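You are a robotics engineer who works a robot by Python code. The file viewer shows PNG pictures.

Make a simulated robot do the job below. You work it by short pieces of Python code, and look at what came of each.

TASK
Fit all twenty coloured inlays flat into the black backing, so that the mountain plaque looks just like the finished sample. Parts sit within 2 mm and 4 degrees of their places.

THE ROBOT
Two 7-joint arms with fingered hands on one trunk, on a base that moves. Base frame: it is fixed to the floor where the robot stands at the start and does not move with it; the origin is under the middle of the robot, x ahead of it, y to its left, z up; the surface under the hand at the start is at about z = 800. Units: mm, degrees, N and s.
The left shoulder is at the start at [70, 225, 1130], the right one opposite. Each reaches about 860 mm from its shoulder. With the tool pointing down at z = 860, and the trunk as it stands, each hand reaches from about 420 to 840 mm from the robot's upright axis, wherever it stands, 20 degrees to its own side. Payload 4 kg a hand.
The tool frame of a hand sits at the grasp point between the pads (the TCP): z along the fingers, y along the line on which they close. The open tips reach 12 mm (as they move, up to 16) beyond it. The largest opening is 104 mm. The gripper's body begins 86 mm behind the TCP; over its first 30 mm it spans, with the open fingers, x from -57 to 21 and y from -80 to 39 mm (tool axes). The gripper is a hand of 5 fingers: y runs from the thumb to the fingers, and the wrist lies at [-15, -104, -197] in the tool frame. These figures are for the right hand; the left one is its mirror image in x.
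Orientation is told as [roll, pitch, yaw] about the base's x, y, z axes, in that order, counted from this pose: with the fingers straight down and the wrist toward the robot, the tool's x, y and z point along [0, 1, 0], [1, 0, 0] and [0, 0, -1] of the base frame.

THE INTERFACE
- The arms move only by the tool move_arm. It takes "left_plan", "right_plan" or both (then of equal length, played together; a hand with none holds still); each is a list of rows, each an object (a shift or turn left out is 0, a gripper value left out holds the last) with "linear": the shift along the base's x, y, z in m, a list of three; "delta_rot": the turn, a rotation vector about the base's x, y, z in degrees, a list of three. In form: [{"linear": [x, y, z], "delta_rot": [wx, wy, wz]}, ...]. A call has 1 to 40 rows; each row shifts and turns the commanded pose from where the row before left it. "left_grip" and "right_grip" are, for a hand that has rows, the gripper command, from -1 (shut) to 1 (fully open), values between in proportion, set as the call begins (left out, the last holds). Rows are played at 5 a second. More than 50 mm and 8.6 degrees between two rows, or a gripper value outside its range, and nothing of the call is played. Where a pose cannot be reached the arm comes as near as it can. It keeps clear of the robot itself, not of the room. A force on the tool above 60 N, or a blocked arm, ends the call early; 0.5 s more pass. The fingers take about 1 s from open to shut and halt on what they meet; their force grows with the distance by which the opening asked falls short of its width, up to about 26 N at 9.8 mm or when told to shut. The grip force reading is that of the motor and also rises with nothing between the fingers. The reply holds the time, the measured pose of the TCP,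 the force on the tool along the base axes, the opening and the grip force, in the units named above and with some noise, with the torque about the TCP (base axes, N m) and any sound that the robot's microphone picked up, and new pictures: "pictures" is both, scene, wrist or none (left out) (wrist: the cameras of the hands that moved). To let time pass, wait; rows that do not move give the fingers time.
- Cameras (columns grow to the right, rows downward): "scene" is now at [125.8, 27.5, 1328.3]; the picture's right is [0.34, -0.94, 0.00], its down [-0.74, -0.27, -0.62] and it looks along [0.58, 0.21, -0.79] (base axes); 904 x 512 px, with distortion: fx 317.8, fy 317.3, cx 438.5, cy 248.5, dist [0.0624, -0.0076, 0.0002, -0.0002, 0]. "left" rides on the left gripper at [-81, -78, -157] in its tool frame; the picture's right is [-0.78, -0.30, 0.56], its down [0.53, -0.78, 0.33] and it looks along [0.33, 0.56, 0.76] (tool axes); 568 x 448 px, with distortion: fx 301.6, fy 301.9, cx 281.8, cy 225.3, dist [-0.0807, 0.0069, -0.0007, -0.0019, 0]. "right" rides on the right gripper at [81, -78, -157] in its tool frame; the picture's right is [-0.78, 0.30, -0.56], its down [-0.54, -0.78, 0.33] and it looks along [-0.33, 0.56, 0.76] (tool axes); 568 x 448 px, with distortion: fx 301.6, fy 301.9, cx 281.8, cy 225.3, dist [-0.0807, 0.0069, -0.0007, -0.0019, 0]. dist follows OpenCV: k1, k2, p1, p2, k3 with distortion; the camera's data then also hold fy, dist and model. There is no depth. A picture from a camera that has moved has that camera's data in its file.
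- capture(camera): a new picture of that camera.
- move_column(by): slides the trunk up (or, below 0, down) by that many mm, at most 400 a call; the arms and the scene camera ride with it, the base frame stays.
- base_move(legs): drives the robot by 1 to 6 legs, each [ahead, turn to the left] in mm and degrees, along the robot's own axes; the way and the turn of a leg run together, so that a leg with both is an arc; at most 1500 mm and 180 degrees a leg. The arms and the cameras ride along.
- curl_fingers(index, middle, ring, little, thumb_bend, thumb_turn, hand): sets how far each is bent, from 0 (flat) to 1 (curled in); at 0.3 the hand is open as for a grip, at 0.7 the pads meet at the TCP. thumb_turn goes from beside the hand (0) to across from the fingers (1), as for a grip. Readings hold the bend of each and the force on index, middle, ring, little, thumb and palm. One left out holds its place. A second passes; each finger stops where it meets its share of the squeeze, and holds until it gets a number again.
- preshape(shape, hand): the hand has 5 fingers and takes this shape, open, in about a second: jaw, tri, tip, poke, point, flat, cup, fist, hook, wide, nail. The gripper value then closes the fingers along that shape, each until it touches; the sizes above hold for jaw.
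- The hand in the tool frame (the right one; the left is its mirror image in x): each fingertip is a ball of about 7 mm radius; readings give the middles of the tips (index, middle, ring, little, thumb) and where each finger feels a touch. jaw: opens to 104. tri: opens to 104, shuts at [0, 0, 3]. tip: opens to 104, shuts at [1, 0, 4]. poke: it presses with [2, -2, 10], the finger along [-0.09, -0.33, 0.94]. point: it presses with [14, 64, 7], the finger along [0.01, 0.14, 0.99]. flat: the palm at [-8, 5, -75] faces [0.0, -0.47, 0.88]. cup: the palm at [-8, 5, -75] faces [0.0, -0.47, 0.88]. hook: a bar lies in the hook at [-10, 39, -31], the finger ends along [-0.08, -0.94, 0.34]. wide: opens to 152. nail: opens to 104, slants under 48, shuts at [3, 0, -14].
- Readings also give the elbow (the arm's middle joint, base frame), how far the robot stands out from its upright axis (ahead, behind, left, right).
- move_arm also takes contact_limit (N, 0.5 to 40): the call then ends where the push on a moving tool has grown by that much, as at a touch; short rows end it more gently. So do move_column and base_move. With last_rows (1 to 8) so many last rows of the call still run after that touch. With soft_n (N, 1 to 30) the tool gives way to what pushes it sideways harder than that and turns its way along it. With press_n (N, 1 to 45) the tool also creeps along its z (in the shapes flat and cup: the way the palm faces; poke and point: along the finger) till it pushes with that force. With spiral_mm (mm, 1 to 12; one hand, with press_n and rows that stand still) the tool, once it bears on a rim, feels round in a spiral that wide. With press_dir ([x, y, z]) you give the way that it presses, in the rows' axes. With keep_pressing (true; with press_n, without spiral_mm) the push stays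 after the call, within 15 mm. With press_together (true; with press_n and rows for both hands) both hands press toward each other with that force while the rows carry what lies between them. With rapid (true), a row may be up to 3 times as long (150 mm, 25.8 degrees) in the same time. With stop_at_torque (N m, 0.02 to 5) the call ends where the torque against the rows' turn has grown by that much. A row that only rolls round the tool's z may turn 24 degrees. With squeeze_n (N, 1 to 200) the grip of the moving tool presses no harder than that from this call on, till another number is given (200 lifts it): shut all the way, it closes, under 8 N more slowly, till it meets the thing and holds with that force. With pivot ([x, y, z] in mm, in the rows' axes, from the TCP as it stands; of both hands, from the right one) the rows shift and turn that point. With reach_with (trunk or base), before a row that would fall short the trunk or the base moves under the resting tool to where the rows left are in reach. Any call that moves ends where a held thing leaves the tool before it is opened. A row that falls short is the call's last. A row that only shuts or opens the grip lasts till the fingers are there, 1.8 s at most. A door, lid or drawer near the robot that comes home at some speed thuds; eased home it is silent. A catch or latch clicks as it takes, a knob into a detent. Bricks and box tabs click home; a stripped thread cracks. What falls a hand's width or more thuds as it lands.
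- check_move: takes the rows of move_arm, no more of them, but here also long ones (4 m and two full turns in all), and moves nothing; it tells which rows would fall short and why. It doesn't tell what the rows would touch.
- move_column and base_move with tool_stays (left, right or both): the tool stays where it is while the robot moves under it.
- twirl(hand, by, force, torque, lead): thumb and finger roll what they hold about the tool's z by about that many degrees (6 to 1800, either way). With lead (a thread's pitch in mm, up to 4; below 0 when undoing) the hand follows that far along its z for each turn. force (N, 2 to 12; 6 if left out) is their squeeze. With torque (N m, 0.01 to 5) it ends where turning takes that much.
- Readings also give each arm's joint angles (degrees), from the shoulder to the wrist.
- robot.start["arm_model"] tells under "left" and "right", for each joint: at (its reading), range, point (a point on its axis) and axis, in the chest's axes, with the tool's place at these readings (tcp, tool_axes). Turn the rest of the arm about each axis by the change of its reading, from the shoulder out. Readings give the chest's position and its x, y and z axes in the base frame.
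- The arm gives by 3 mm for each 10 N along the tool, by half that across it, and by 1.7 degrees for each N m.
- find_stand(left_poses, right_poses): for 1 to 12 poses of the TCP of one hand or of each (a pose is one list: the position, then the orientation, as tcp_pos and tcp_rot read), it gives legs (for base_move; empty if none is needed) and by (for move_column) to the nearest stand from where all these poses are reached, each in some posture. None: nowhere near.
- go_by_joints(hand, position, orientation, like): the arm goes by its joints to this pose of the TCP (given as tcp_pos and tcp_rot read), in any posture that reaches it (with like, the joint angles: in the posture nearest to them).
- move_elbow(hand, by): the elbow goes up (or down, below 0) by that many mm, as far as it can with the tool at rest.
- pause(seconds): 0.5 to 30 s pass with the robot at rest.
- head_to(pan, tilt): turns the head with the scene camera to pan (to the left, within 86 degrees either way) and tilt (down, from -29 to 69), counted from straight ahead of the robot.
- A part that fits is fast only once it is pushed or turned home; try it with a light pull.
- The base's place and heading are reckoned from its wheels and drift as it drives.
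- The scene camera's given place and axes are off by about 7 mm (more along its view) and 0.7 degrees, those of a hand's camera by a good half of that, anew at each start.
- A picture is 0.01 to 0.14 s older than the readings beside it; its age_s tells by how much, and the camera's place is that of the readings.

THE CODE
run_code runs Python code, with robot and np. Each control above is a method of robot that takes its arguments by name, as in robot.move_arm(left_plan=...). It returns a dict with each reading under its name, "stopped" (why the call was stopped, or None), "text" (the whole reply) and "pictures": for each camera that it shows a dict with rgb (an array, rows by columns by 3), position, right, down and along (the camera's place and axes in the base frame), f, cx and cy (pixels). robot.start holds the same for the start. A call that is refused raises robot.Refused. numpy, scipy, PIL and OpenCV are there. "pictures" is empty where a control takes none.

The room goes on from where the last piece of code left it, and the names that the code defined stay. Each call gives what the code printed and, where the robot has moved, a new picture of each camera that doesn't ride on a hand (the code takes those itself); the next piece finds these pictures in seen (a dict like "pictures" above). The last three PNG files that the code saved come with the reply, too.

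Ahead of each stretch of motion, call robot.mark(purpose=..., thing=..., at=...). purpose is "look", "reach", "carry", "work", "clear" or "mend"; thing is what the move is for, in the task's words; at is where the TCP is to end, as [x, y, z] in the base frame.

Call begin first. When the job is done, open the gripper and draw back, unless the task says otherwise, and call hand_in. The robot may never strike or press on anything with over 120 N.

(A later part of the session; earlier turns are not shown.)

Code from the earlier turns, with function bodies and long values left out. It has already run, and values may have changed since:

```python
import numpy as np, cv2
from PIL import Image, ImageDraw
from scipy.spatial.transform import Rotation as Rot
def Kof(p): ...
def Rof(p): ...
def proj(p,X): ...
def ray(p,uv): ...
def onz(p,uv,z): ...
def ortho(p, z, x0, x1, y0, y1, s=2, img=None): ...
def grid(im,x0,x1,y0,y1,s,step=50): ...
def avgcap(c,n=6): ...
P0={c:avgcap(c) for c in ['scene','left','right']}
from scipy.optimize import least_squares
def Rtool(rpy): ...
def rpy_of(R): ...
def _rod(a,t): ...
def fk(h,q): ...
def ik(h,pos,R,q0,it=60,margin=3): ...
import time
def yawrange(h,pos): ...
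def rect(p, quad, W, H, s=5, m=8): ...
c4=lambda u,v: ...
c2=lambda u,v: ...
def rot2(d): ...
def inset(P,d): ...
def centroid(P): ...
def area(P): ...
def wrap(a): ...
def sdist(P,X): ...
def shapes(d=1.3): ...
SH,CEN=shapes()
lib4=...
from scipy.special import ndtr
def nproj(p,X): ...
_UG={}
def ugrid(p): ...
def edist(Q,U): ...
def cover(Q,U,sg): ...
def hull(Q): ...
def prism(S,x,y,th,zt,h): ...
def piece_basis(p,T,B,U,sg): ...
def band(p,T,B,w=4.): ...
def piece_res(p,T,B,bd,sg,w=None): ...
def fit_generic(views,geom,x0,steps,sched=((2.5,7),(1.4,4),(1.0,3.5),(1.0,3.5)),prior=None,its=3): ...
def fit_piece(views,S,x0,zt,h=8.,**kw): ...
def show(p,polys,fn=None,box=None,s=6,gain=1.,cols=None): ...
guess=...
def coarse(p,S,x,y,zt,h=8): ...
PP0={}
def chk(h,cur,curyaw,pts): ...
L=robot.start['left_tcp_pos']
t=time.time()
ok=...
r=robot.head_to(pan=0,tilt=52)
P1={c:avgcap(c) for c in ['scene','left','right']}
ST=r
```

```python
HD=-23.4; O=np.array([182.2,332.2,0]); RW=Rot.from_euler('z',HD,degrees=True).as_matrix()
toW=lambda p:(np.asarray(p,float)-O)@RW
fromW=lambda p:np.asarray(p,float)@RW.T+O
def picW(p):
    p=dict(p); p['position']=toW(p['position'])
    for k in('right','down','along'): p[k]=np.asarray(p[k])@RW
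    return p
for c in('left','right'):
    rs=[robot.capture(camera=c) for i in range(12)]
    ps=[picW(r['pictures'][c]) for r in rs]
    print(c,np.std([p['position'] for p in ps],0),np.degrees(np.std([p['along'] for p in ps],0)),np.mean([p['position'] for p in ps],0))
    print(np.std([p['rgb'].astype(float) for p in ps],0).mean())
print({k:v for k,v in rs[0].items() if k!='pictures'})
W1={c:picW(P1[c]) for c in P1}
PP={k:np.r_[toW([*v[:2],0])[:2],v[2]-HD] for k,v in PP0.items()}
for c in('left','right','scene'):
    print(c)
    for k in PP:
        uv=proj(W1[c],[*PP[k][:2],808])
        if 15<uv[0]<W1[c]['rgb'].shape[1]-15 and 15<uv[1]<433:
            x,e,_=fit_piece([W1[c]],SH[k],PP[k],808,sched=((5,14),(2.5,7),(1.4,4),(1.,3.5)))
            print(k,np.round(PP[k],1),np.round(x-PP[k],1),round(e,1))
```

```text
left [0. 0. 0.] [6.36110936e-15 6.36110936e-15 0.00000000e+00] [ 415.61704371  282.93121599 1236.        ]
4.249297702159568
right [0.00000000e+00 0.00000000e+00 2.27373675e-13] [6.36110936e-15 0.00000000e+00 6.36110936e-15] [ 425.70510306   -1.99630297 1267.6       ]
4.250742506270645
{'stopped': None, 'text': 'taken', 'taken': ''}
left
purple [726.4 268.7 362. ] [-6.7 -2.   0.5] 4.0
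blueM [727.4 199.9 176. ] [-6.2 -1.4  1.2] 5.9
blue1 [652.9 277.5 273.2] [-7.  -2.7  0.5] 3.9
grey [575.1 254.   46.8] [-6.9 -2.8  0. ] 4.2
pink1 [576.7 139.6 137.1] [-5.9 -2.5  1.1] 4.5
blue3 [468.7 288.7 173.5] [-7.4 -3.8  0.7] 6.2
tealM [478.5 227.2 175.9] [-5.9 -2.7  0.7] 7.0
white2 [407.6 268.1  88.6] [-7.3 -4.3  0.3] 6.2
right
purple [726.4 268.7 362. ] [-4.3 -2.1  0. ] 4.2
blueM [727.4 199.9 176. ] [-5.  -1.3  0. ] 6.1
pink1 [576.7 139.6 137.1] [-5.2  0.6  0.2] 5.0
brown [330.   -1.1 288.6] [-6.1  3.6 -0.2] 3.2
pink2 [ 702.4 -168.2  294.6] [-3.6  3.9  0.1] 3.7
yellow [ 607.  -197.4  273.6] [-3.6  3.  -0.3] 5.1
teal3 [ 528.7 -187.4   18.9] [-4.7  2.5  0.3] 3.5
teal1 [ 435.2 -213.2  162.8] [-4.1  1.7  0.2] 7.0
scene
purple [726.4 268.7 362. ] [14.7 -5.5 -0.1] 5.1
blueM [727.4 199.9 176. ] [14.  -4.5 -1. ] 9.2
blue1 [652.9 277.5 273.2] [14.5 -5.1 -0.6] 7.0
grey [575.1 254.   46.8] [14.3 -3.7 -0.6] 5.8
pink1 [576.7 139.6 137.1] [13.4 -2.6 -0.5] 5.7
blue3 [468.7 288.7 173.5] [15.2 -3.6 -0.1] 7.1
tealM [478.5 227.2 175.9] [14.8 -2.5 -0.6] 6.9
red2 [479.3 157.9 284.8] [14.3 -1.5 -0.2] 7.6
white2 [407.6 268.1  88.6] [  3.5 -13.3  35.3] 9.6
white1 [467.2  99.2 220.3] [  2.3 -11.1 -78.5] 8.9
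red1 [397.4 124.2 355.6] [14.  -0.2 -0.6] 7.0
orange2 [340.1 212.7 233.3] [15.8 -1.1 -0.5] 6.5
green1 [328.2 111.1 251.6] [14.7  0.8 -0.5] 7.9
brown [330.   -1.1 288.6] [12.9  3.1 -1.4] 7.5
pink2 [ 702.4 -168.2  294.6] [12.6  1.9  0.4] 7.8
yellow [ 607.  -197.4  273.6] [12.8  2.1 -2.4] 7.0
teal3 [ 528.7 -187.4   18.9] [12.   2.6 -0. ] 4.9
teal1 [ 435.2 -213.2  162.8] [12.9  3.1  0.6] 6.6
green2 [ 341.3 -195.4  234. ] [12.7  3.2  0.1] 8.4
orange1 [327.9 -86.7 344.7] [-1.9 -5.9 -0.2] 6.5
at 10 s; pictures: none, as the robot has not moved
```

```python
robot.mark(purpose='reach',thing='first inlay',at=fromW([470,230,880]).tolist())
r=robot.preshape(shape='nail',hand='left'); print(r['text'])
p=avgcap('left',4); Image.fromarray(p['rgb']).resize((1136,896),Image.BICUBIC).save('left.png')
p=avgcap('scene',4); Image.fromarray(p['rgb']).crop((40,20,240,200)).resize((1000,900),Image.BICUBIC).save('a.png')
```

```text
t: 11.3
left_tcp_pos: [778.8, 471.4, 1079.0]
left_tcp_rot: [0.0, 0.1, -23.4]
left_wrist_force: [0.1, -0.6, 0.5]
left_wrist_torque: [0.0, -0.02, 0.04]
left_gripper_width: 98.5
left_finger_force: 0.0
left_shape: nail
left_bend: [0.31, 0.9, 0.92, 0.92, 0.3, 0.97]
left_finger forces: [0.0, 0.0, 0.0, 0.0, 0.1, 0.1]
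left_fingertips: [[0.3, 58.1, 2.1], [8.6, -2.6, -41.8], [24.9, -6.2, -50.0], [37.3, -8.7, -55.2], [-0.2, -59.5, 2.5]]
left_joint angles: [53.3, 54.6, -8.8, 114.3, 61.6, -111.9, 26.7]
left_elbow: [596.0, 690.4, 1030.0]
right_tcp_pos: [610.8, 55.2, 1110.2]
right_tcp_rot: [-0.1, -0.1, -23.3]
right_wrist_force: [0.0, -0.6, 0.7]
right_wrist_torque: [-0.02, 0.0, -0.03]
right_gripper_width: 103.3
right_finger_force: 0.0
right_shape: jaw
right_bend: [0.3, 0.3, 0.3, 0.3, 0.3, 0.97]
right_finger forces: [0.0, 0.0, 0.1, 0.0, 0.0, 0.0]
right_fingertips: [[5.5, 58.1, 2.7], [-11.3, 59.3, 3.7], [-27.8, 59.1, -0.3], [-43.4, 57.8, -18.6], [0.6, -58.8, 2.1]]
right_joint angles: [97.5, 31.2, -65.0, 111.8, -110.8, 106.5, -108.0]
right_elbow: [365.6, -155.5, 1177.5]
trunk travel left (down, up): [-625.0, 315.0]
robot x, y, heading: [182.2, 332.2, -23.4]
stands out: [578.0, 270.0, 572.0, 454.0]
chest position: [183.4, 333.7, 1129.6]
chest axes: [[0.9184, -0.3955, -0.0001], [0.3955, 0.9184, -0.0001], [0.0002, 0.0, 1.0]]
head pan, tilt: [-0.1, 52.0]
at 11 s; pictures: scene, left.png, a.png
```

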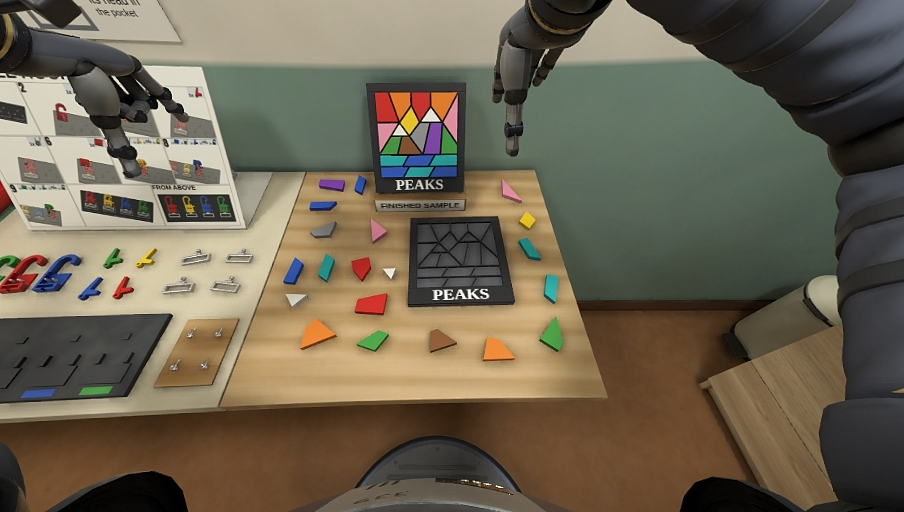

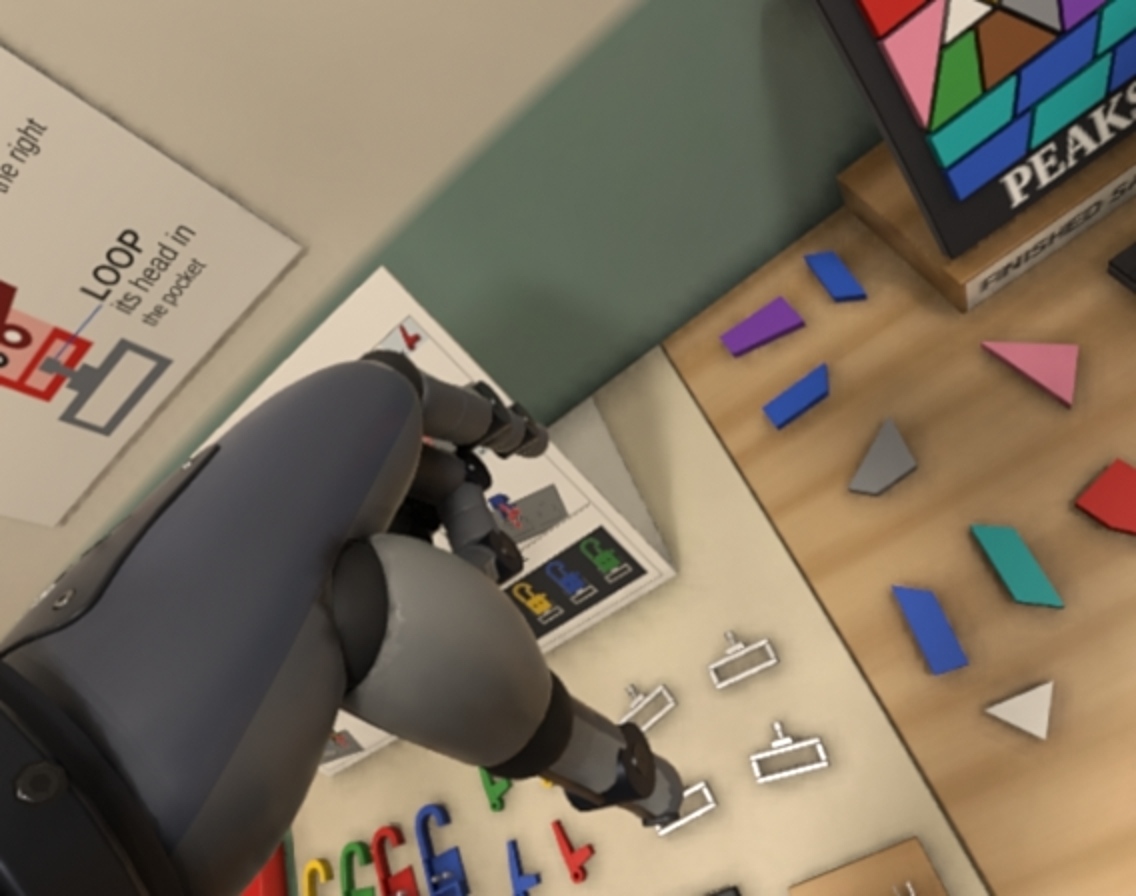

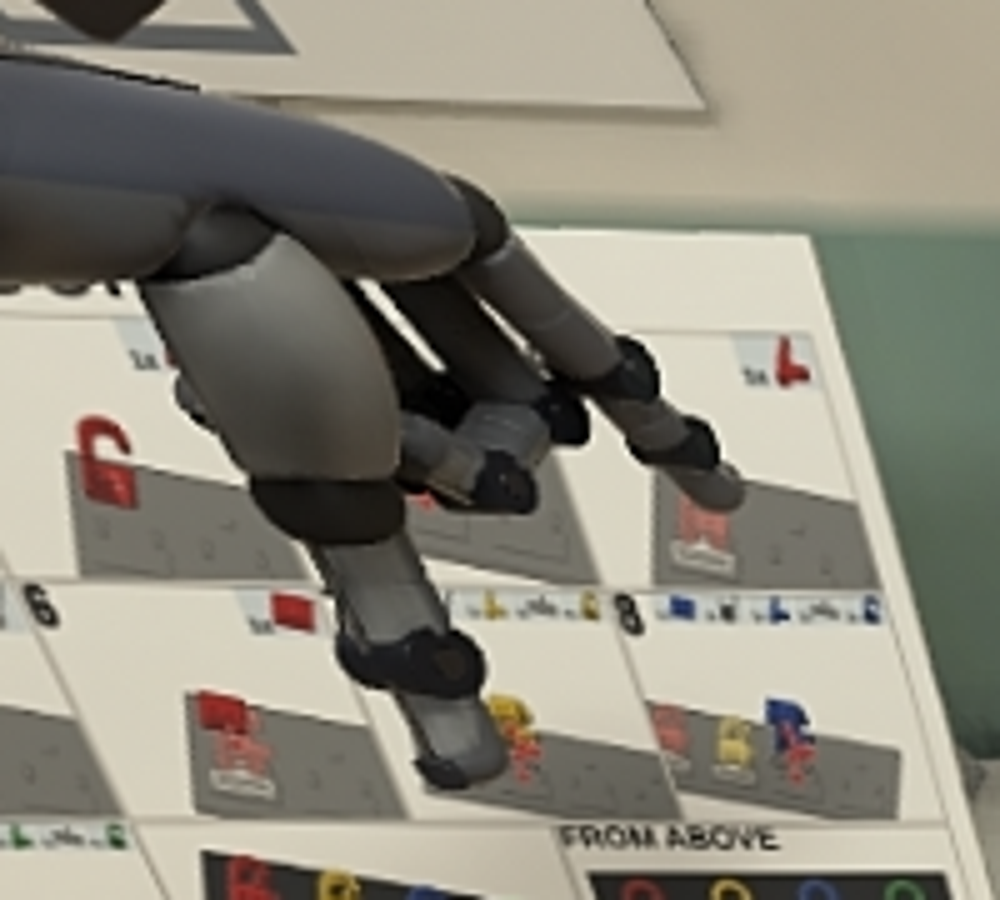

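```python
lib5=r'''
LOG=globals().get('LOG',[]); SHOTS=globals().get('SHOTS',[]); CMD=globals().get('CMD',{}); LAST=globals().get('LAST',{})
def meas(r,h):
    return toW(r[h+'_tcp_pos']), RW.T@Rtool(r[h+'_tcp_rot'])
def meas4(r,h):
    p,R=meas(r,h); y=rpy_of(R)[2]; ref=CMD[h][3] if h in CMD else 0
    return np.r_[p,ref+wrap(y-ref)]
def brief(r,h):
    p,R=meas(r,h); tips=np.array(r[h+'_fingertips'])
    print(f"t{r['t']} {h} tcp {np.round(p,1)} rpy {np.round(rpy_of(R),1)} cmd {np.round(CMD[h],1)} F {np.round(np.array(r[h+'_wrist_force'])@RW,1)} w {r[h+'_gripper_width']} gf {r[h+'_finger_force']} tips {tips[0].tolist()} {tips[4].tolist()} ff {r[h+'_finger forces']} stop {r['stopped']}")
    known=('left_','right_','t','stopped','pictures','robot x','stands out','chest','head pan')
    ex={k:v for k,v in r.items() if (not k.startswith(known)) or ('touch' in k and h in k) or ('mean' in k and h in k)}
    if ex: print('   ',ex)
def path_rows(start,pts,vmax=42.,wmax=8.,ease=True,n=None):
    P=np.array([start]+[list(q) for q in pts],float)
    seg=np.maximum(np.linalg.norm(np.diff(P[:,:3],axis=0),axis=1)/vmax,np.abs(np.diff(P[:,3]))/wmax)
    s=np.r_[0,np.cumsum(seg)]; T=s[-1]
    if T<1e-9: return np.zeros((n or 1,4))
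    N=n or int(np.ceil(T+(1.2 if ease and T>1 else 0)))
    v=np.ones(N)
    if ease and N>2: v[0]=.5; v[-1]=.35
    u=np.r_[0,np.cumsum(v)]/v.sum()*T
    return np.diff(np.array([np.interp(u,s,P[:,k]) for k in range(4)]).T,axis=0)
def torows(D): return [dict(linear=(RW@d[:3]/1000).tolist(),delta_rot=[0,0,float(d[3])]) for d in D]
def play(h,D,grip=None,quiet=False,**kw):
    D=np.array(D,float); a={h+'_plan':torows(D)}
    if grip is not None: a[h+'_grip']=float(grip)
    r=robot.move_arm(**a,**kw)
    CMD[h]=CMD[h]+D.sum(0)
    if r['stopped'] or 'press_n' in kw: 
        m=meas4(r,h); CMD[h]=m if r['stopped'] else np.r_[CMD[h][:2],m[2],CMD[h][3]]
    LAST['r']=r; LOG.append((h,CMD[h].copy(),{k:v for k,v in r.items() if k!='pictures'}))
    if not quiet: brief(r,h)
    return r
def go(h,*pts,grip=None,vmax=42.,wmax=8.,n=None,hold=0,ease=True,**kw):
    D=path_rows(CMD[h],pts,vmax,wmax,ease,n)
    if hold: D=np.r_[D,np.zeros((hold,4))]
    return play(h,D,grip,**kw)
def reach_ok(h,*pts):
    D=np.diff(np.array([CMD[h]]+[list(q) for q in pts],float),axis=0)
    D=np.concatenate([[d/max(1,np.ceil(abs(d[3])/60))]*int(max(1,np.ceil(abs(d[3])/60))) for d in D])
    return robot.check_move(**{h+'_plan':torows(D)})['text'].split('\n')[0]
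def mark(purpose,thing,at): robot.mark(purpose=purpose,thing=thing,at=np.round(fromW(at[:3]),1).tolist())
def shot(c,tag='',n=5):
    p=picW(avgcap(c,n)); r=LAST['r']; p['cam']=c; p['tag']=tag; p['id']=len(SHOTS)
    if c!='scene':
        p['tcp'],p['R']=meas(r,c); p['cmd']=CMD[c].copy(); p['tips']=np.array(r[c+'_fingertips']); p['q']=r[c+'_joint angles']; p['shape']=r[c+'_shape']
    p['given']={k:np.array(p[k]) for k in('position','right','down','along')}
    SHOTS.append(p); return p
def save(p,fn,box=None,s=2,gain=1.):
    im=Image.fromarray(np.clip(255*(p['rgb']/255.)**(1/gain),0,255).astype(np.uint8))
    if box: im=im.crop(box)
    im.resize((int(im.width*s),int(im.height*s)),Image.BICUBIC).save(fn)
'''
open('lib5.py','w').write(lib5); exec(lib5)
np.set_printoptions(suppress=True,linewidth=200)
LAST['r']=r
for h in('left','right'): CMD[h]=(meas4(r,h)+meas4(ST,h))/2
print(CMD)
for k in PP: PP[k]=PP[k]+[-6,0,0.3]
PP['orange1']+=[-15,-3,0]
s0=shot('left','start'); s1=shot('right','start')
print(reach_ok('left',[480,250,960,-50],[472,224,860,-93.6],[472,224,790,-93.6],[472,224,860,-93.6],[430,-50,860,2],[430,-50,795,2]))
mark('reach','teal inlay (middle of the lower water row)',[472,224,850])
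r=go('left',[478,250,960,-50],grip=-0.3); a=shot('left','way'); save(a,'a.png')
r=go('left',[472,224,860,-93.6]); b=shot('left','hover'); save(b,'b.png')
```

```text
{'left': array([ 492.29531104,  364.70973284, 1079.        ,    0.        ]), 'right': array([ 503.35959827,  -84.00044539, 1110.2       ,    0.1       ])}
every row is in reach
t13.3 left tcp [477.9 249.1 960.5] rpy [ -0.1   0.1 -49.9] cmd [478. 250. 960. -50.] F [ 0.9  0.  -0.3] w 35.6 gf 0.1 tips [-2.0, 24.9, -14.4] [-1.8, -26.0, -15.6] ff [0.0, 0.0, 0.0, 0.0, 0.0, 0.0] stop None
    {"left joints allow a turn about the tool's z of": [170.0, -160.0]}
t15.1 left tcp [471.  222.9 859.3] rpy [ -0.2   0.1 -93.5] cmd [472.  224.  860.  -93.6] F [ 0.3 -0.2  0. ] w 35.6 gf 0.1 tips [-2.0, 24.9, -14.4] [-1.8, -26.0, -15.6] ff [0.0, 0.0, 0.0, 0.1, 0.0, 0.1] stop None
    {"left joints allow a turn about the tool's z of": [140.0, -120.0]}
at 15 s; pictures: scene, a.png, b.png
```

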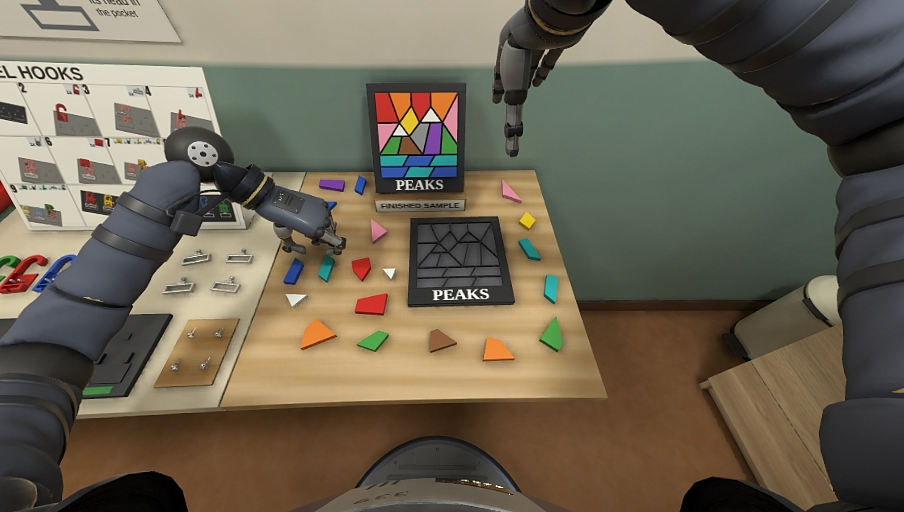

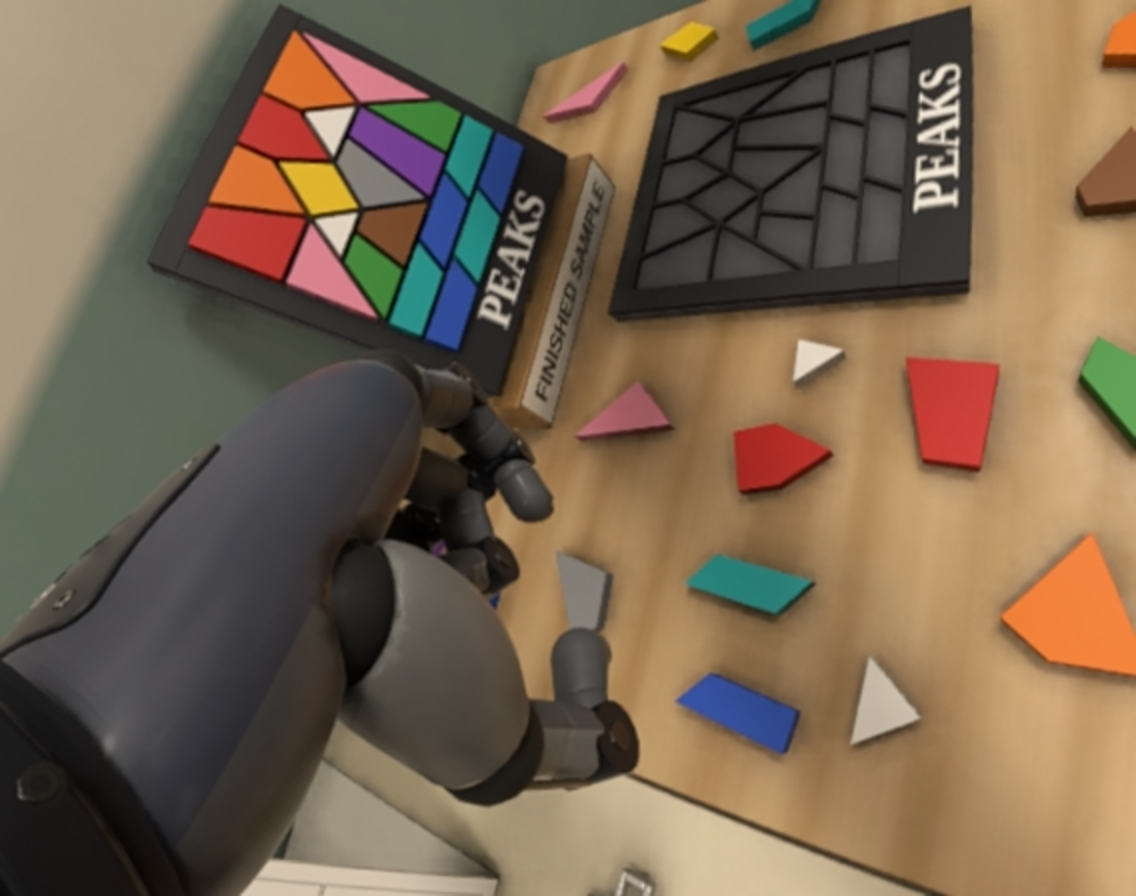

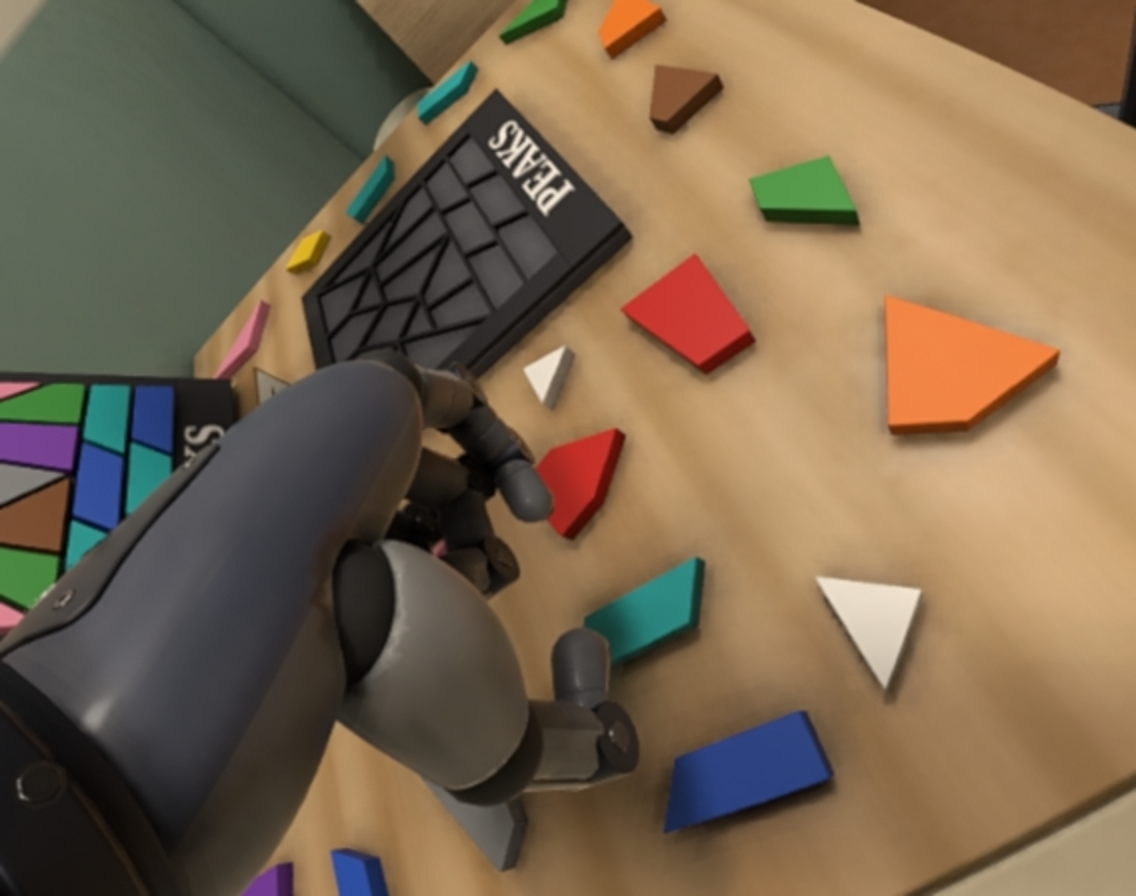

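```python
def handmask(p):
    # True where the picture is free of the robot's own hand
    M=np.ones(p['rgb'].shape[:2],np.uint8)
    poly=np.array([(0,640),(180,445),(300,365),(385,340),(430,358),(478,362),(520,430),(530,560),(500,610),(535,690),(625,690),(650,740),(640,785),(535,800),(480,815),(345,730),(300,820),(240,896),(0,896)])/2
    if p['cam']=='right': poly=np.c_[565-poly[:,0],poly[:,1]]
    cv2.fillPoly(M,[np.round(poly).astype(np.int32)],0)
    X=p['tcp']+p['tips']@p['R'].T; uv=proj(p,X)
    sx=1 if p['cam']=='left' else -1
    for i,k in((0,(228,192)),(4,(298,372))):
        k=(k[0] if sx>0 else 565-k[0],k[1]); cv2.line(M,tuple(np.round(uv[i]).astype(int)),k,0,42)
    return M>0
for p in SHOTS: p['mask']=handmask(p)
for k in ['orange2','red1','green1','white2','blue3','white1']:
    x,e,_=fit_piece([b],SH[k],PP[k],808,sched=((6,16),(4,10),(2.5,7),(1.4,4),(1.,3.5)))
    S0=SH[k]
    for sg in (.6,.8,1.0,1.2):
        y,e2,_=fit_generic([b],lambda x,i:prism(inset(S0,x[4]),x[0],x[1],x[2],808,x[3]),[*x,8,0],[.05,.05,.15,.05,.03],sched=((sg,4),(sg,4)))
        print(k,sg,np.round(x-PP[k],1),round(e,1),np.round(y[3:],2),round(e2,2))
save(b,'a.png',(200,180,360,410),5,1.6)
p=shot('scene'); save(p,'b.png',(240,170,380,290),7,1.3)
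p=shot('right'); save(p,'c.png',None,2,1.3)
```

```text
orange2 0.6 [5.4 5.4 0.6] 7.9 [11.37  0.36] 8.11
orange2 0.8 [5.4 5.4 0.6] 7.9 [11.72  0.35] 7.65
orange2 1.0 [5.4 5.4 0.6] 7.9 [12.17  0.34] 7.48
orange2 1.2 [5.4 5.4 0.6] 7.9 [12.59  0.32] 7.39
red1 0.6 [6.4 5.3 0.6] 6.8 [10.15  0.35] 6.4
red1 0.8 [6.4 5.3 0.6] 6.8 [10.21  0.33] 5.89
red1 1.0 [6.4 5.3 0.6] 6.8 [10.33  0.32] 5.67
red1 1.2 [6.4 5.3 0.6] 6.8 [10.46  0.3 ] 5.63
green1 0.6 [ 6.3  4.5 -0.4] 8.0 [10.16  0.48] 5.17
green1 0.8 [ 6.3  4.5 -0.4] 8.0 [10.29  0.46] 4.86
green1 1.0 [ 6.3  4.5 -0.4] 8.0 [10.39  0.42] 4.93
green1 1.2 [ 6.3  4.5 -0.4] 8.0 [10.5   0.36] 5.25
white2 0.6 [ 5.6  6.6 -0.4] 6.1 [5.6  0.03] 5.57
white2 0.8 [ 5.6  6.6 -0.4] 6.1 [ 2.77 -0.01] 5.32
white2 1.0 [ 5.6  6.6 -0.4] 6.1 [ 3.72 -0.04] 5.85
white2 1.2 [ 5.6  6.6 -0.4] 6.1 [ 4.75 -0.06] 6.7
blue3 0.6 [6.2 7.1 0.6] 7.7 [9.62 0.  ] 8.65
blue3 0.8 [6.2 7.1 0.6] 7.7 [ 9.41 -0.01] 8.04
blue3 1.0 [6.2 7.1 0.6] 7.7 [ 9.22 -0.02] 7.8
blue3 1.2 [6.2 7.1 0.6] 7.7 [ 9.05 -0.03] 7.79
white1 0.6 [ 8.2  4.3 -0.6] 8.2 [11.66  0.36] 5.41
white1 0.8 [ 8.2  4.3 -0.6] 8.2 [11.91  0.37] 5.15
white1 1.0 [ 8.2  4.3 -0.6] 8.2 [12.14  0.4 ] 5.8
white1 1.2 [ 8.2  4.3 -0.6] 8.2 [12.26  0.43] 6.64
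at 15 s; pictures: a.png, b.png, c.png
```

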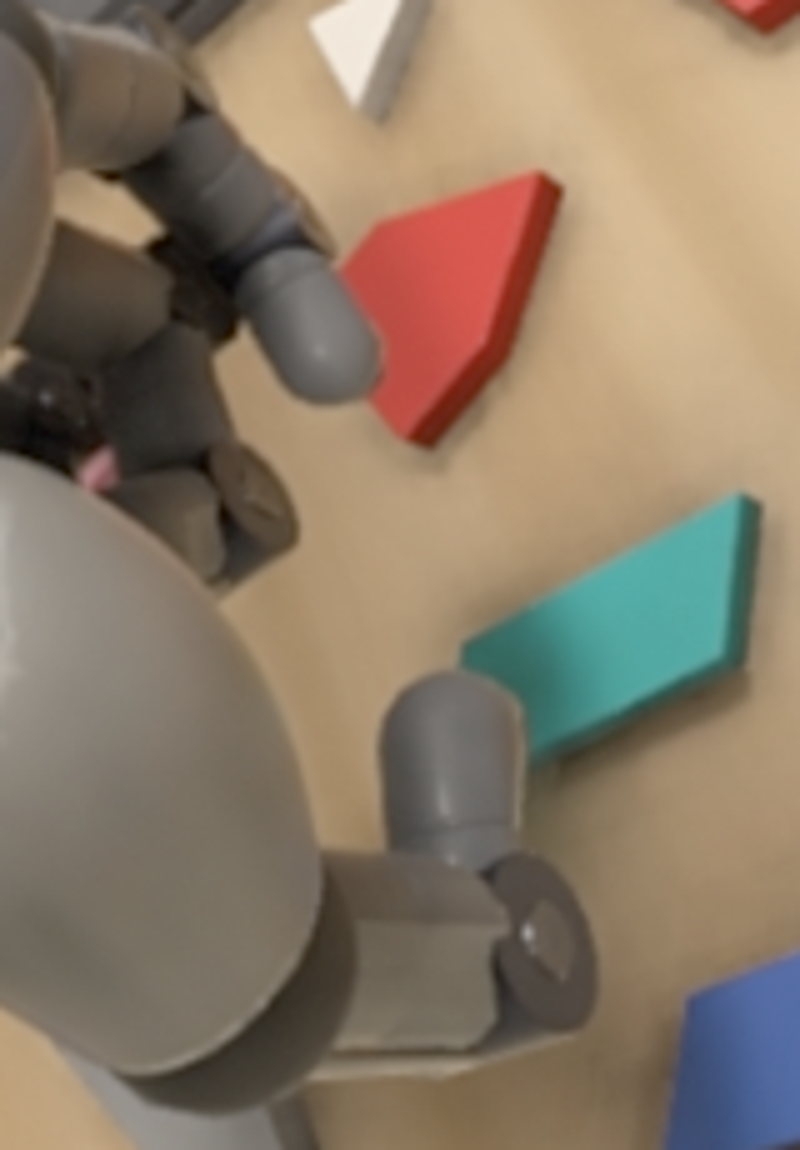

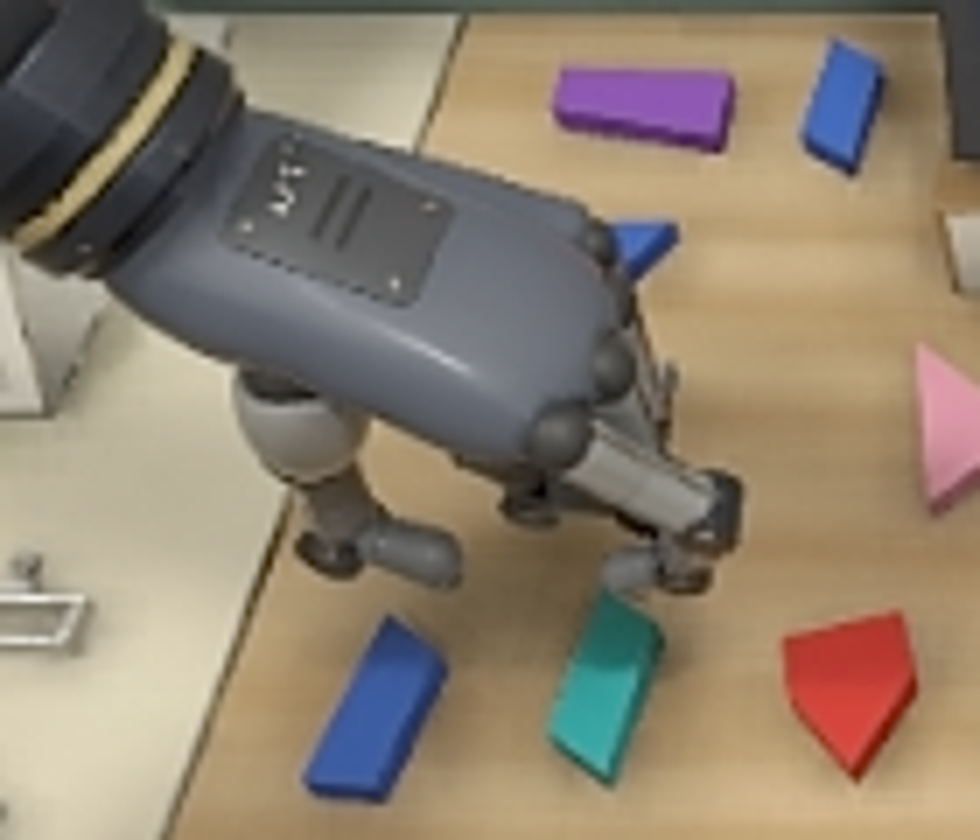

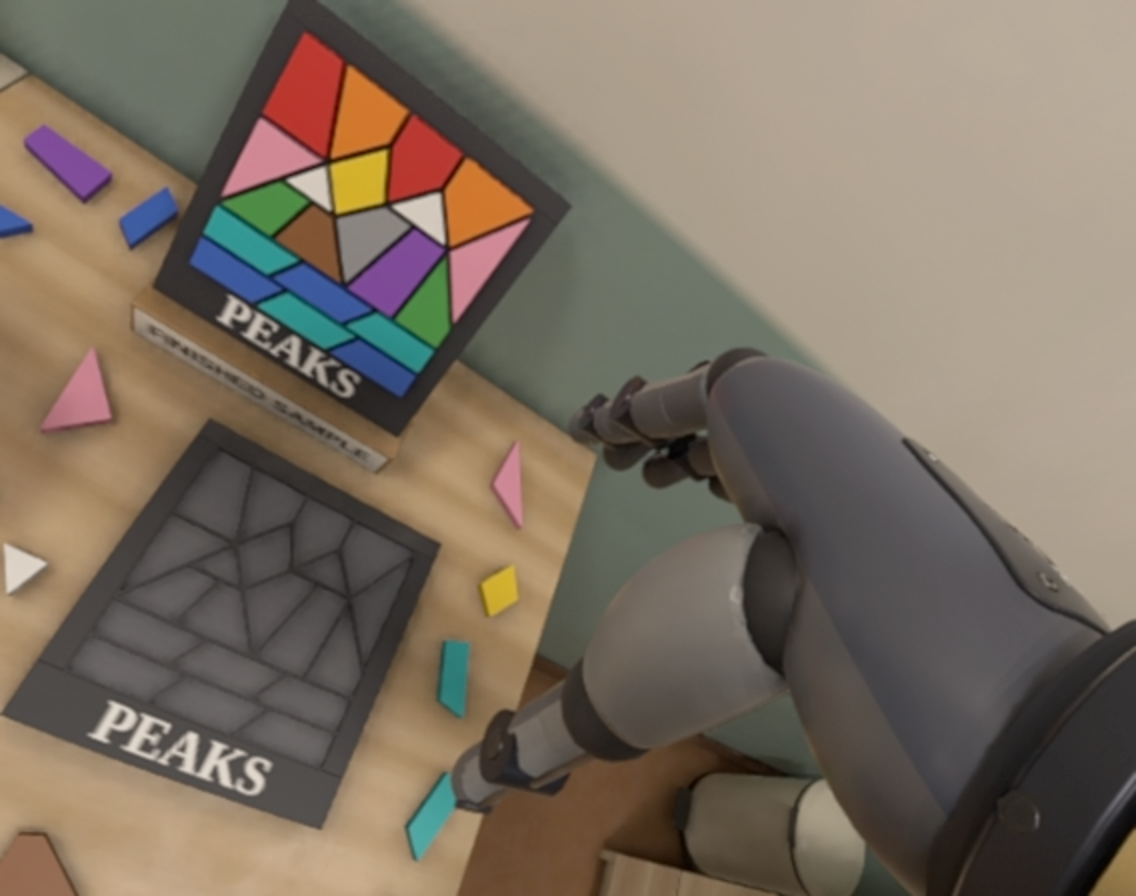

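```python
lib6=r'''
def setcam(p,mount,dev=None):
    g=p['given']; R=Rof(g); pos=g['position']+R.T@mount[:3]
    R=Rot.from_rotvec(np.radians(mount[3:])).as_matrix()@R
    if dev is not None:
        Q=Rot.from_rotvec(np.radians(dev[3:])).as_matrix(); c=p.get('tcp',g['position'])
        pos=c+Q@(pos-c)+dev[:3]; R=R@Q.T
    p['position']=pos; p['right'],p['down'],p['along']=R
    return p
def visible(p,T,frac=.9):
    uv=proj(p,np.concatenate([np.linspace(T[i],T[(i+1)%len(T)],6) for i in range(len(T))])); H,W=p['rgb'].shape[:2]
    ok=(uv[:,0]>3)&(uv[:,0]<W-4)&(uv[:,1]>3)&(uv[:,1]<H-4)
    if p.get('mask') is not None:
        w=np.clip(np.round(uv),0,[W-1,H-1]).astype(int); ok&=p['mask'][w[:,1],w[:,0]]
    return ok.mean()>=frac
SCH=((5,14),(2.5,7),(1.4,4),(.85,3.5))
def measure(p,names,sched=SCH,skip=()):
    p['obs']={}
    for k in names:
        if k in skip: continue
        T,B=prism(SH[k],*PP[k],ZT,TH)
        if not visible(p,T): continue
        d=T.mean(0)-p['position']
        if -d[2]/np.linalg.norm(d)<.42: continue
        x,e,H=fit_piece([p],SH[k],PP[k],ZT,TH,sched=sched)
        if e<10.5: p['obs'][k]=(proj(p,[x[0],x[1],ZT]),x,e)
'''
open('lib6.py','w').write(lib6); exec(lib6)
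SH,CEN=shapes(1.5); TH=10.; ZT=810.
MOUNT={c:np.zeros(6) for c in('left','right','scene')}
old=[]
for c in('left','right'):
    p=picW(P0[c]); p['cam']=c; p['tag']='old'; p['tcp'],p['R']=meas(robot.start,c); p['tips']=np.array(robot.start[c+'_fingertips']); p['given']={k:np.array(p[k]) for k in('position','right','down','along')}
    p['mask']=handmask(p); old.append(p)
BAS=[s0,s1,a,b]+old
t=time.time()
for p in BAS:
    measure(p,PP,sched=((7,18),)+SCH,skip=('blueM',) if (p['tag']=='old' and p['cam']=='right') else ())
    print(p['cam'],p['tag'],{k:(np.round(v[1]-PP[k],1).tolist(),round(float(v[2]),1)) for k,v in p['obs'].items()})
print(time.time()-t)
```

```text
left start {'purple': ([-1.6, -1.9, 0.6], 4.8), 'blueM': ([-1.1, -1.1, 1.2], 6.6), 'blue1': ([-1.8, -2.6, 0.2], 4.4), 'grey': ([-1.5, -2.8, -0.4], 4.1), 'pink1': ([-0.7, -1.9, 0.8], 4.6), 'blue3': ([-1.6, -3.8, 0.5], 6.6), 'tealM': ([-0.1, -2.4, 0.5], 7.6), 'white2': ([-1.3, -4.2, -0.1], 5.2)}
right start {'purple': ([0.8, -2.9, -0.3], 4.8), 'blueM': ([-0.0, -2.0, -0.3], 6.6), 'pink1': ([0.2, -0.0, -0.0], 4.9), 'pink2': ([1.2, 4.4, -0.1], 3.5), 'yellow': ([1.7, 3.8, 0.2], 5.2), 'teal3': ([0.9, 3.1, -0.0], 3.6)}
left way {'pink1': ([2.9, 5.6, 0.8], 5.2), 'blue3': ([1.1, 4.3, 0.2], 5.5), 'tealM': ([2.5, 5.0, 0.2], 8.7), 'red2': ([3.1, 4.8, 0.6], 6.5), 'white2': ([1.3, 3.8, -0.1], 4.6), 'white1': ([2.9, 5.3, -0.9], 6.5), 'red1': ([2.7, 5.1, 0.2], 7.0), 'pink2': ([8.2, 10.4, 0.3], 5.4), 'yellow': ([8.6, 9.3, 0.6], 5.6)}
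left hover {'blue3': ([5.7, 7.2, 0.7], 8.0), 'white2': ([5.8, 6.1, -0.7], 8.4), 'white1': ([7.6, 6.2, -0.5], 5.9), 'red1': ([6.4, 6.7, 0.6], 6.1), 'orange2': ([5.9, 6.2, 0.7], 7.9), 'green1': ([6.6, 5.6, 0.1], 6.1), 'brown': ([7.1, 5.2, 0.2], 4.0)}
left old {'purple': ([4.6, -0.6, -0.3], 4.4), 'blueM': ([4.7, -0.5, -0.3], 6.8), 'blue1': ([4.7, -0.6, -0.3], 5.7), 'grey': ([4.9, -0.6, -0.6], 4.0), 'pink1': ([4.6, -0.4, -0.2], 4.0), 'blue3': ([5.3, -0.8, -0.3], 5.4), 'tealM': ([5.2, -0.6, -0.4], 6.9), 'red2': ([4.9, -0.4, -0.6], 7.3), 'white2': ([5.2, -0.9, -0.3], 4.7), 'white1': ([5.1, -0.2, -0.3], 6.4), 'red1': ([5.3, -0.4, -0.4], 5.6), 'orange2': ([5.7, -0.7, -0.3], 5.0), 'green1': ([5.7, -0.3, -0.4], 4.9), 'brown': ([5.6, 0.3, -0.3], 3.5)}
right old {'grey': ([7.3, -6.6, -2.1], 3.6), 'pink1': ([6.3, -5.2, -0.5], 4.2), 'pink2': ([4.7, -0.2, -0.2], 3.2), 'yellow': ([5.1, -0.0, -0.3], 4.6), 'teal3': ([5.4, -0.0, -0.1], 5.1), 'teal1': ([5.7, 0.0, -0.2], 5.2), 'green2': ([5.9, 0.0, -0.3], 5.5)}
25.458625555038452
at 15 s; pictures: none, as the robot has not moved
```

```python
def bundle(BAS,verbose=True):
    global ZT
    names=[k for k in PP if any(k in p['obs'] for p in BAS)]; n=len(BAS)
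    x0=np.r_[MOUNT['left'],MOUNT['right'],ZT,np.zeros(3),np.concatenate([PP[k][:2] for k in names]),np.zeros(6*n)]
    o=16+2*len(names)
    def app(x):
        for i,p in enumerate(BAS):
            dev=x[o+6*i:o+6*i+6].copy()
            if p['tag']=='old':
                Q=rot2(x[15]); dev[:2]+=Q@p['tcp'][:2]-p['tcp'][:2]+x[13:15]; dev[5]+=x[15]
            setcam(p,x[:6] if p['cam']=='left' else x[6:12],dev)
    def f(x):
        app(x); r=[]
        for p in BAS:
            ks=list(p['obs'])
            if not ks: continue
            X=np.array([[*x[16+2*names.index(k):18+2*names.index(k)],x[12]] for k in ks])
            e=(proj(p,X)-np.array([p['obs'][k][0] for k in ks])).ravel()/.2
            r.append(np.sign(e)*np.sqrt(4*np.log1p(e*e/4)))
        return np.concatenate(r+[x[:12]/np.tile([3,3,3,.35,.35,.35],2),x[o:]/np.tile([.35,.35,.35,.07,.07,.07],n)])
    s=least_squares(f,x0,x_scale=1.,method='lm'); x=s.x; app(x); sd=np.sqrt(np.diag(np.linalg.inv(s.jac.T@s.jac)))
    MOUNT['left']=x[:6].copy(); MOUNT['right']=x[6:12].copy(); ZT=x[12]
    for i,k in enumerate(names):
        PP[k][:2]=x[16+2*i:18+2*i]
    if verbose:
        print('mounts',np.round(x[:12],2),'\nsd',np.round(sd[:13],2),'ZT',round(ZT,2),'old',np.round(x[13:16],2),'cost',round(s.cost,1),len(s.fun)-len(x))
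        for i,p in enumerate(BAS):
            e=[np.linalg.norm(proj(p,[*PP[k][:2],ZT])-p['obs'][k][0]) for k in p['obs']]
            print(p['cam'],p['tag'],np.round(x[o+6*i:o+6*i+6],2),np.round(e,2))
bundle(BAS,False)
for p in BAS: measure(p,PP,sched=SCH[1:],skip=('blueM',) if (p['tag']=='old' and p['cam']=='right') else ())
bundle(BAS)
for k in PP:
    v=[p['obs'][k][1][2] for p in BAS if k in p['obs']]
    if v: PP[k][2]=np.median(v)
    print(k,np.round(PP[k],1),np.round(v,1))
```

```text
mounts [-4.63 -4.07  5.77 -0.33 -0.26 -0.21  0.37 -4.81  1.96 -0.43  0.03  0.18] 
sd [1.34 0.94 1.74 0.14 0.12 0.17 1.98 1.54 1.94 0.18 0.18 0.18 2.42] ZT 814.11 old [-2.11 -3.12  0.38] cost 33.3 62
left start [ 0.25  0.41  0.01  0.08 -0.05  0.01] [0.06 0.08 0.12 0.2  0.05 0.2  0.13 0.11]
right start [ 0.04 -0.27 -0.18 -0.06  0.01 -0.01] [0.13 0.08 0.27 0.13 0.11 0.13]
left way [-0.43  0.16  0.3  -0.03  0.05 -0.04] [0.17 0.09 0.09 0.14 0.28 0.19 0.21 0.06 0.08]
left hover [ 0.14 -0.3  -0.15 -0.   -0.03  0.05] [0.11 0.23 0.09 0.16 0.08 0.13 0.07]
left old [ 0.09 -0.28 -0.17 -0.08  0.02 -0.03] [0.16 0.1  0.22 0.13 0.09 0.25 0.46 0.53 0.15 0.09 0.42 0.21 0.22 0.08]
right old [-0.09  0.28  0.18  0.06  0.01  0.02] [0.21 0.18 0.24 0.09 0.21 0.14 0.   0.  ]
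purple [724.5 267.7 362.2] [362.5 362.2 361.8]
blueM [725.5 200.1 176.5] [177.  176.5 175.9]
blue1 [651.2 276.2 273.3] [273.3 273.3]
grey [574.4 253.3  46.4] [46.4 46.4 45.8]
pink1 [576.1 140.8 137.8] [137.8 137.8 137.8 137.1 137.8]
blue3 [469.3 287.3 173.8] [173.9 173.8 174.2 173.6]
tealM [480.  227.6 176.3] [176.3 176.4 175.8]
red2 [480.6 158.7 284.6] [285.1 284.1]
white2 [409.  267.1  88.3] [88.3 88.2 88.3 88.5]
white1 [468.1 101.1 219.7] [219.4 220.1 220.2 218.9]
red1 [399.1 126.  355.8] [355.8 356.4 355.4]
orange2 [343.  212.5 233.6] [234.  233.2]
green1 [331.2 112.8 251.1] [251.  251.1]
brown [332.7   2.3 288.5] [288.6 288.4]
pink2 [ 703.8 -159.5  295.1] [295.1 294.8 295.4]
yellow [ 609.6 -189.6  274.4] [274.4 273.7 274.4]
teal3 [ 531.2 -180.9   19.6] [19.5 19.8]
teal1 [ 438.9 -207.7  163.7] [163.7]
green2 [ 346.  -191.4  234.8] [234.8]
orange1 [306.9 -89.7 345. ] []
at 15 s; pictures: none, as the robot has not moved
```

```python
def ballring(p,X,r=7.):
    d=X-p['position']; D=np.linalg.norm(d); d/=D; e1=np.cross(d,[0,0,1.]); e1/=np.linalg.norm(e1); e2=np.cross(d,e1)
    an=np.linspace(0,2*np.pi,24,endpoint=False)
    return X-d*r*r/D+r*np.sqrt(1-r*r/D/D)*(np.outer(np.cos(an),e1)+np.outer(np.sin(an),e2))
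def tipsview(p,s=8,gain=1.5):
    q=dict(p); setcam(q,MOUNT[p['cam']]); X=q['tcp']+q['tips']@q['R'].T; ims=[]
    for i in(0,4):
        uv=proj(q,X[i]); ims.append(np.array(show(q,[ballring(q,X[i])],None,(int(uv[0])-30,int(uv[1])-30,int(uv[0])+30,int(uv[1])+30),s,gain)))
    return np.concatenate(ims,0)
Image.fromarray(np.concatenate([tipsview(a),tipsview(s0),tipsview(s1)],1)).save('a.png')
```

```text
at 15 s; pictures: a.png
```

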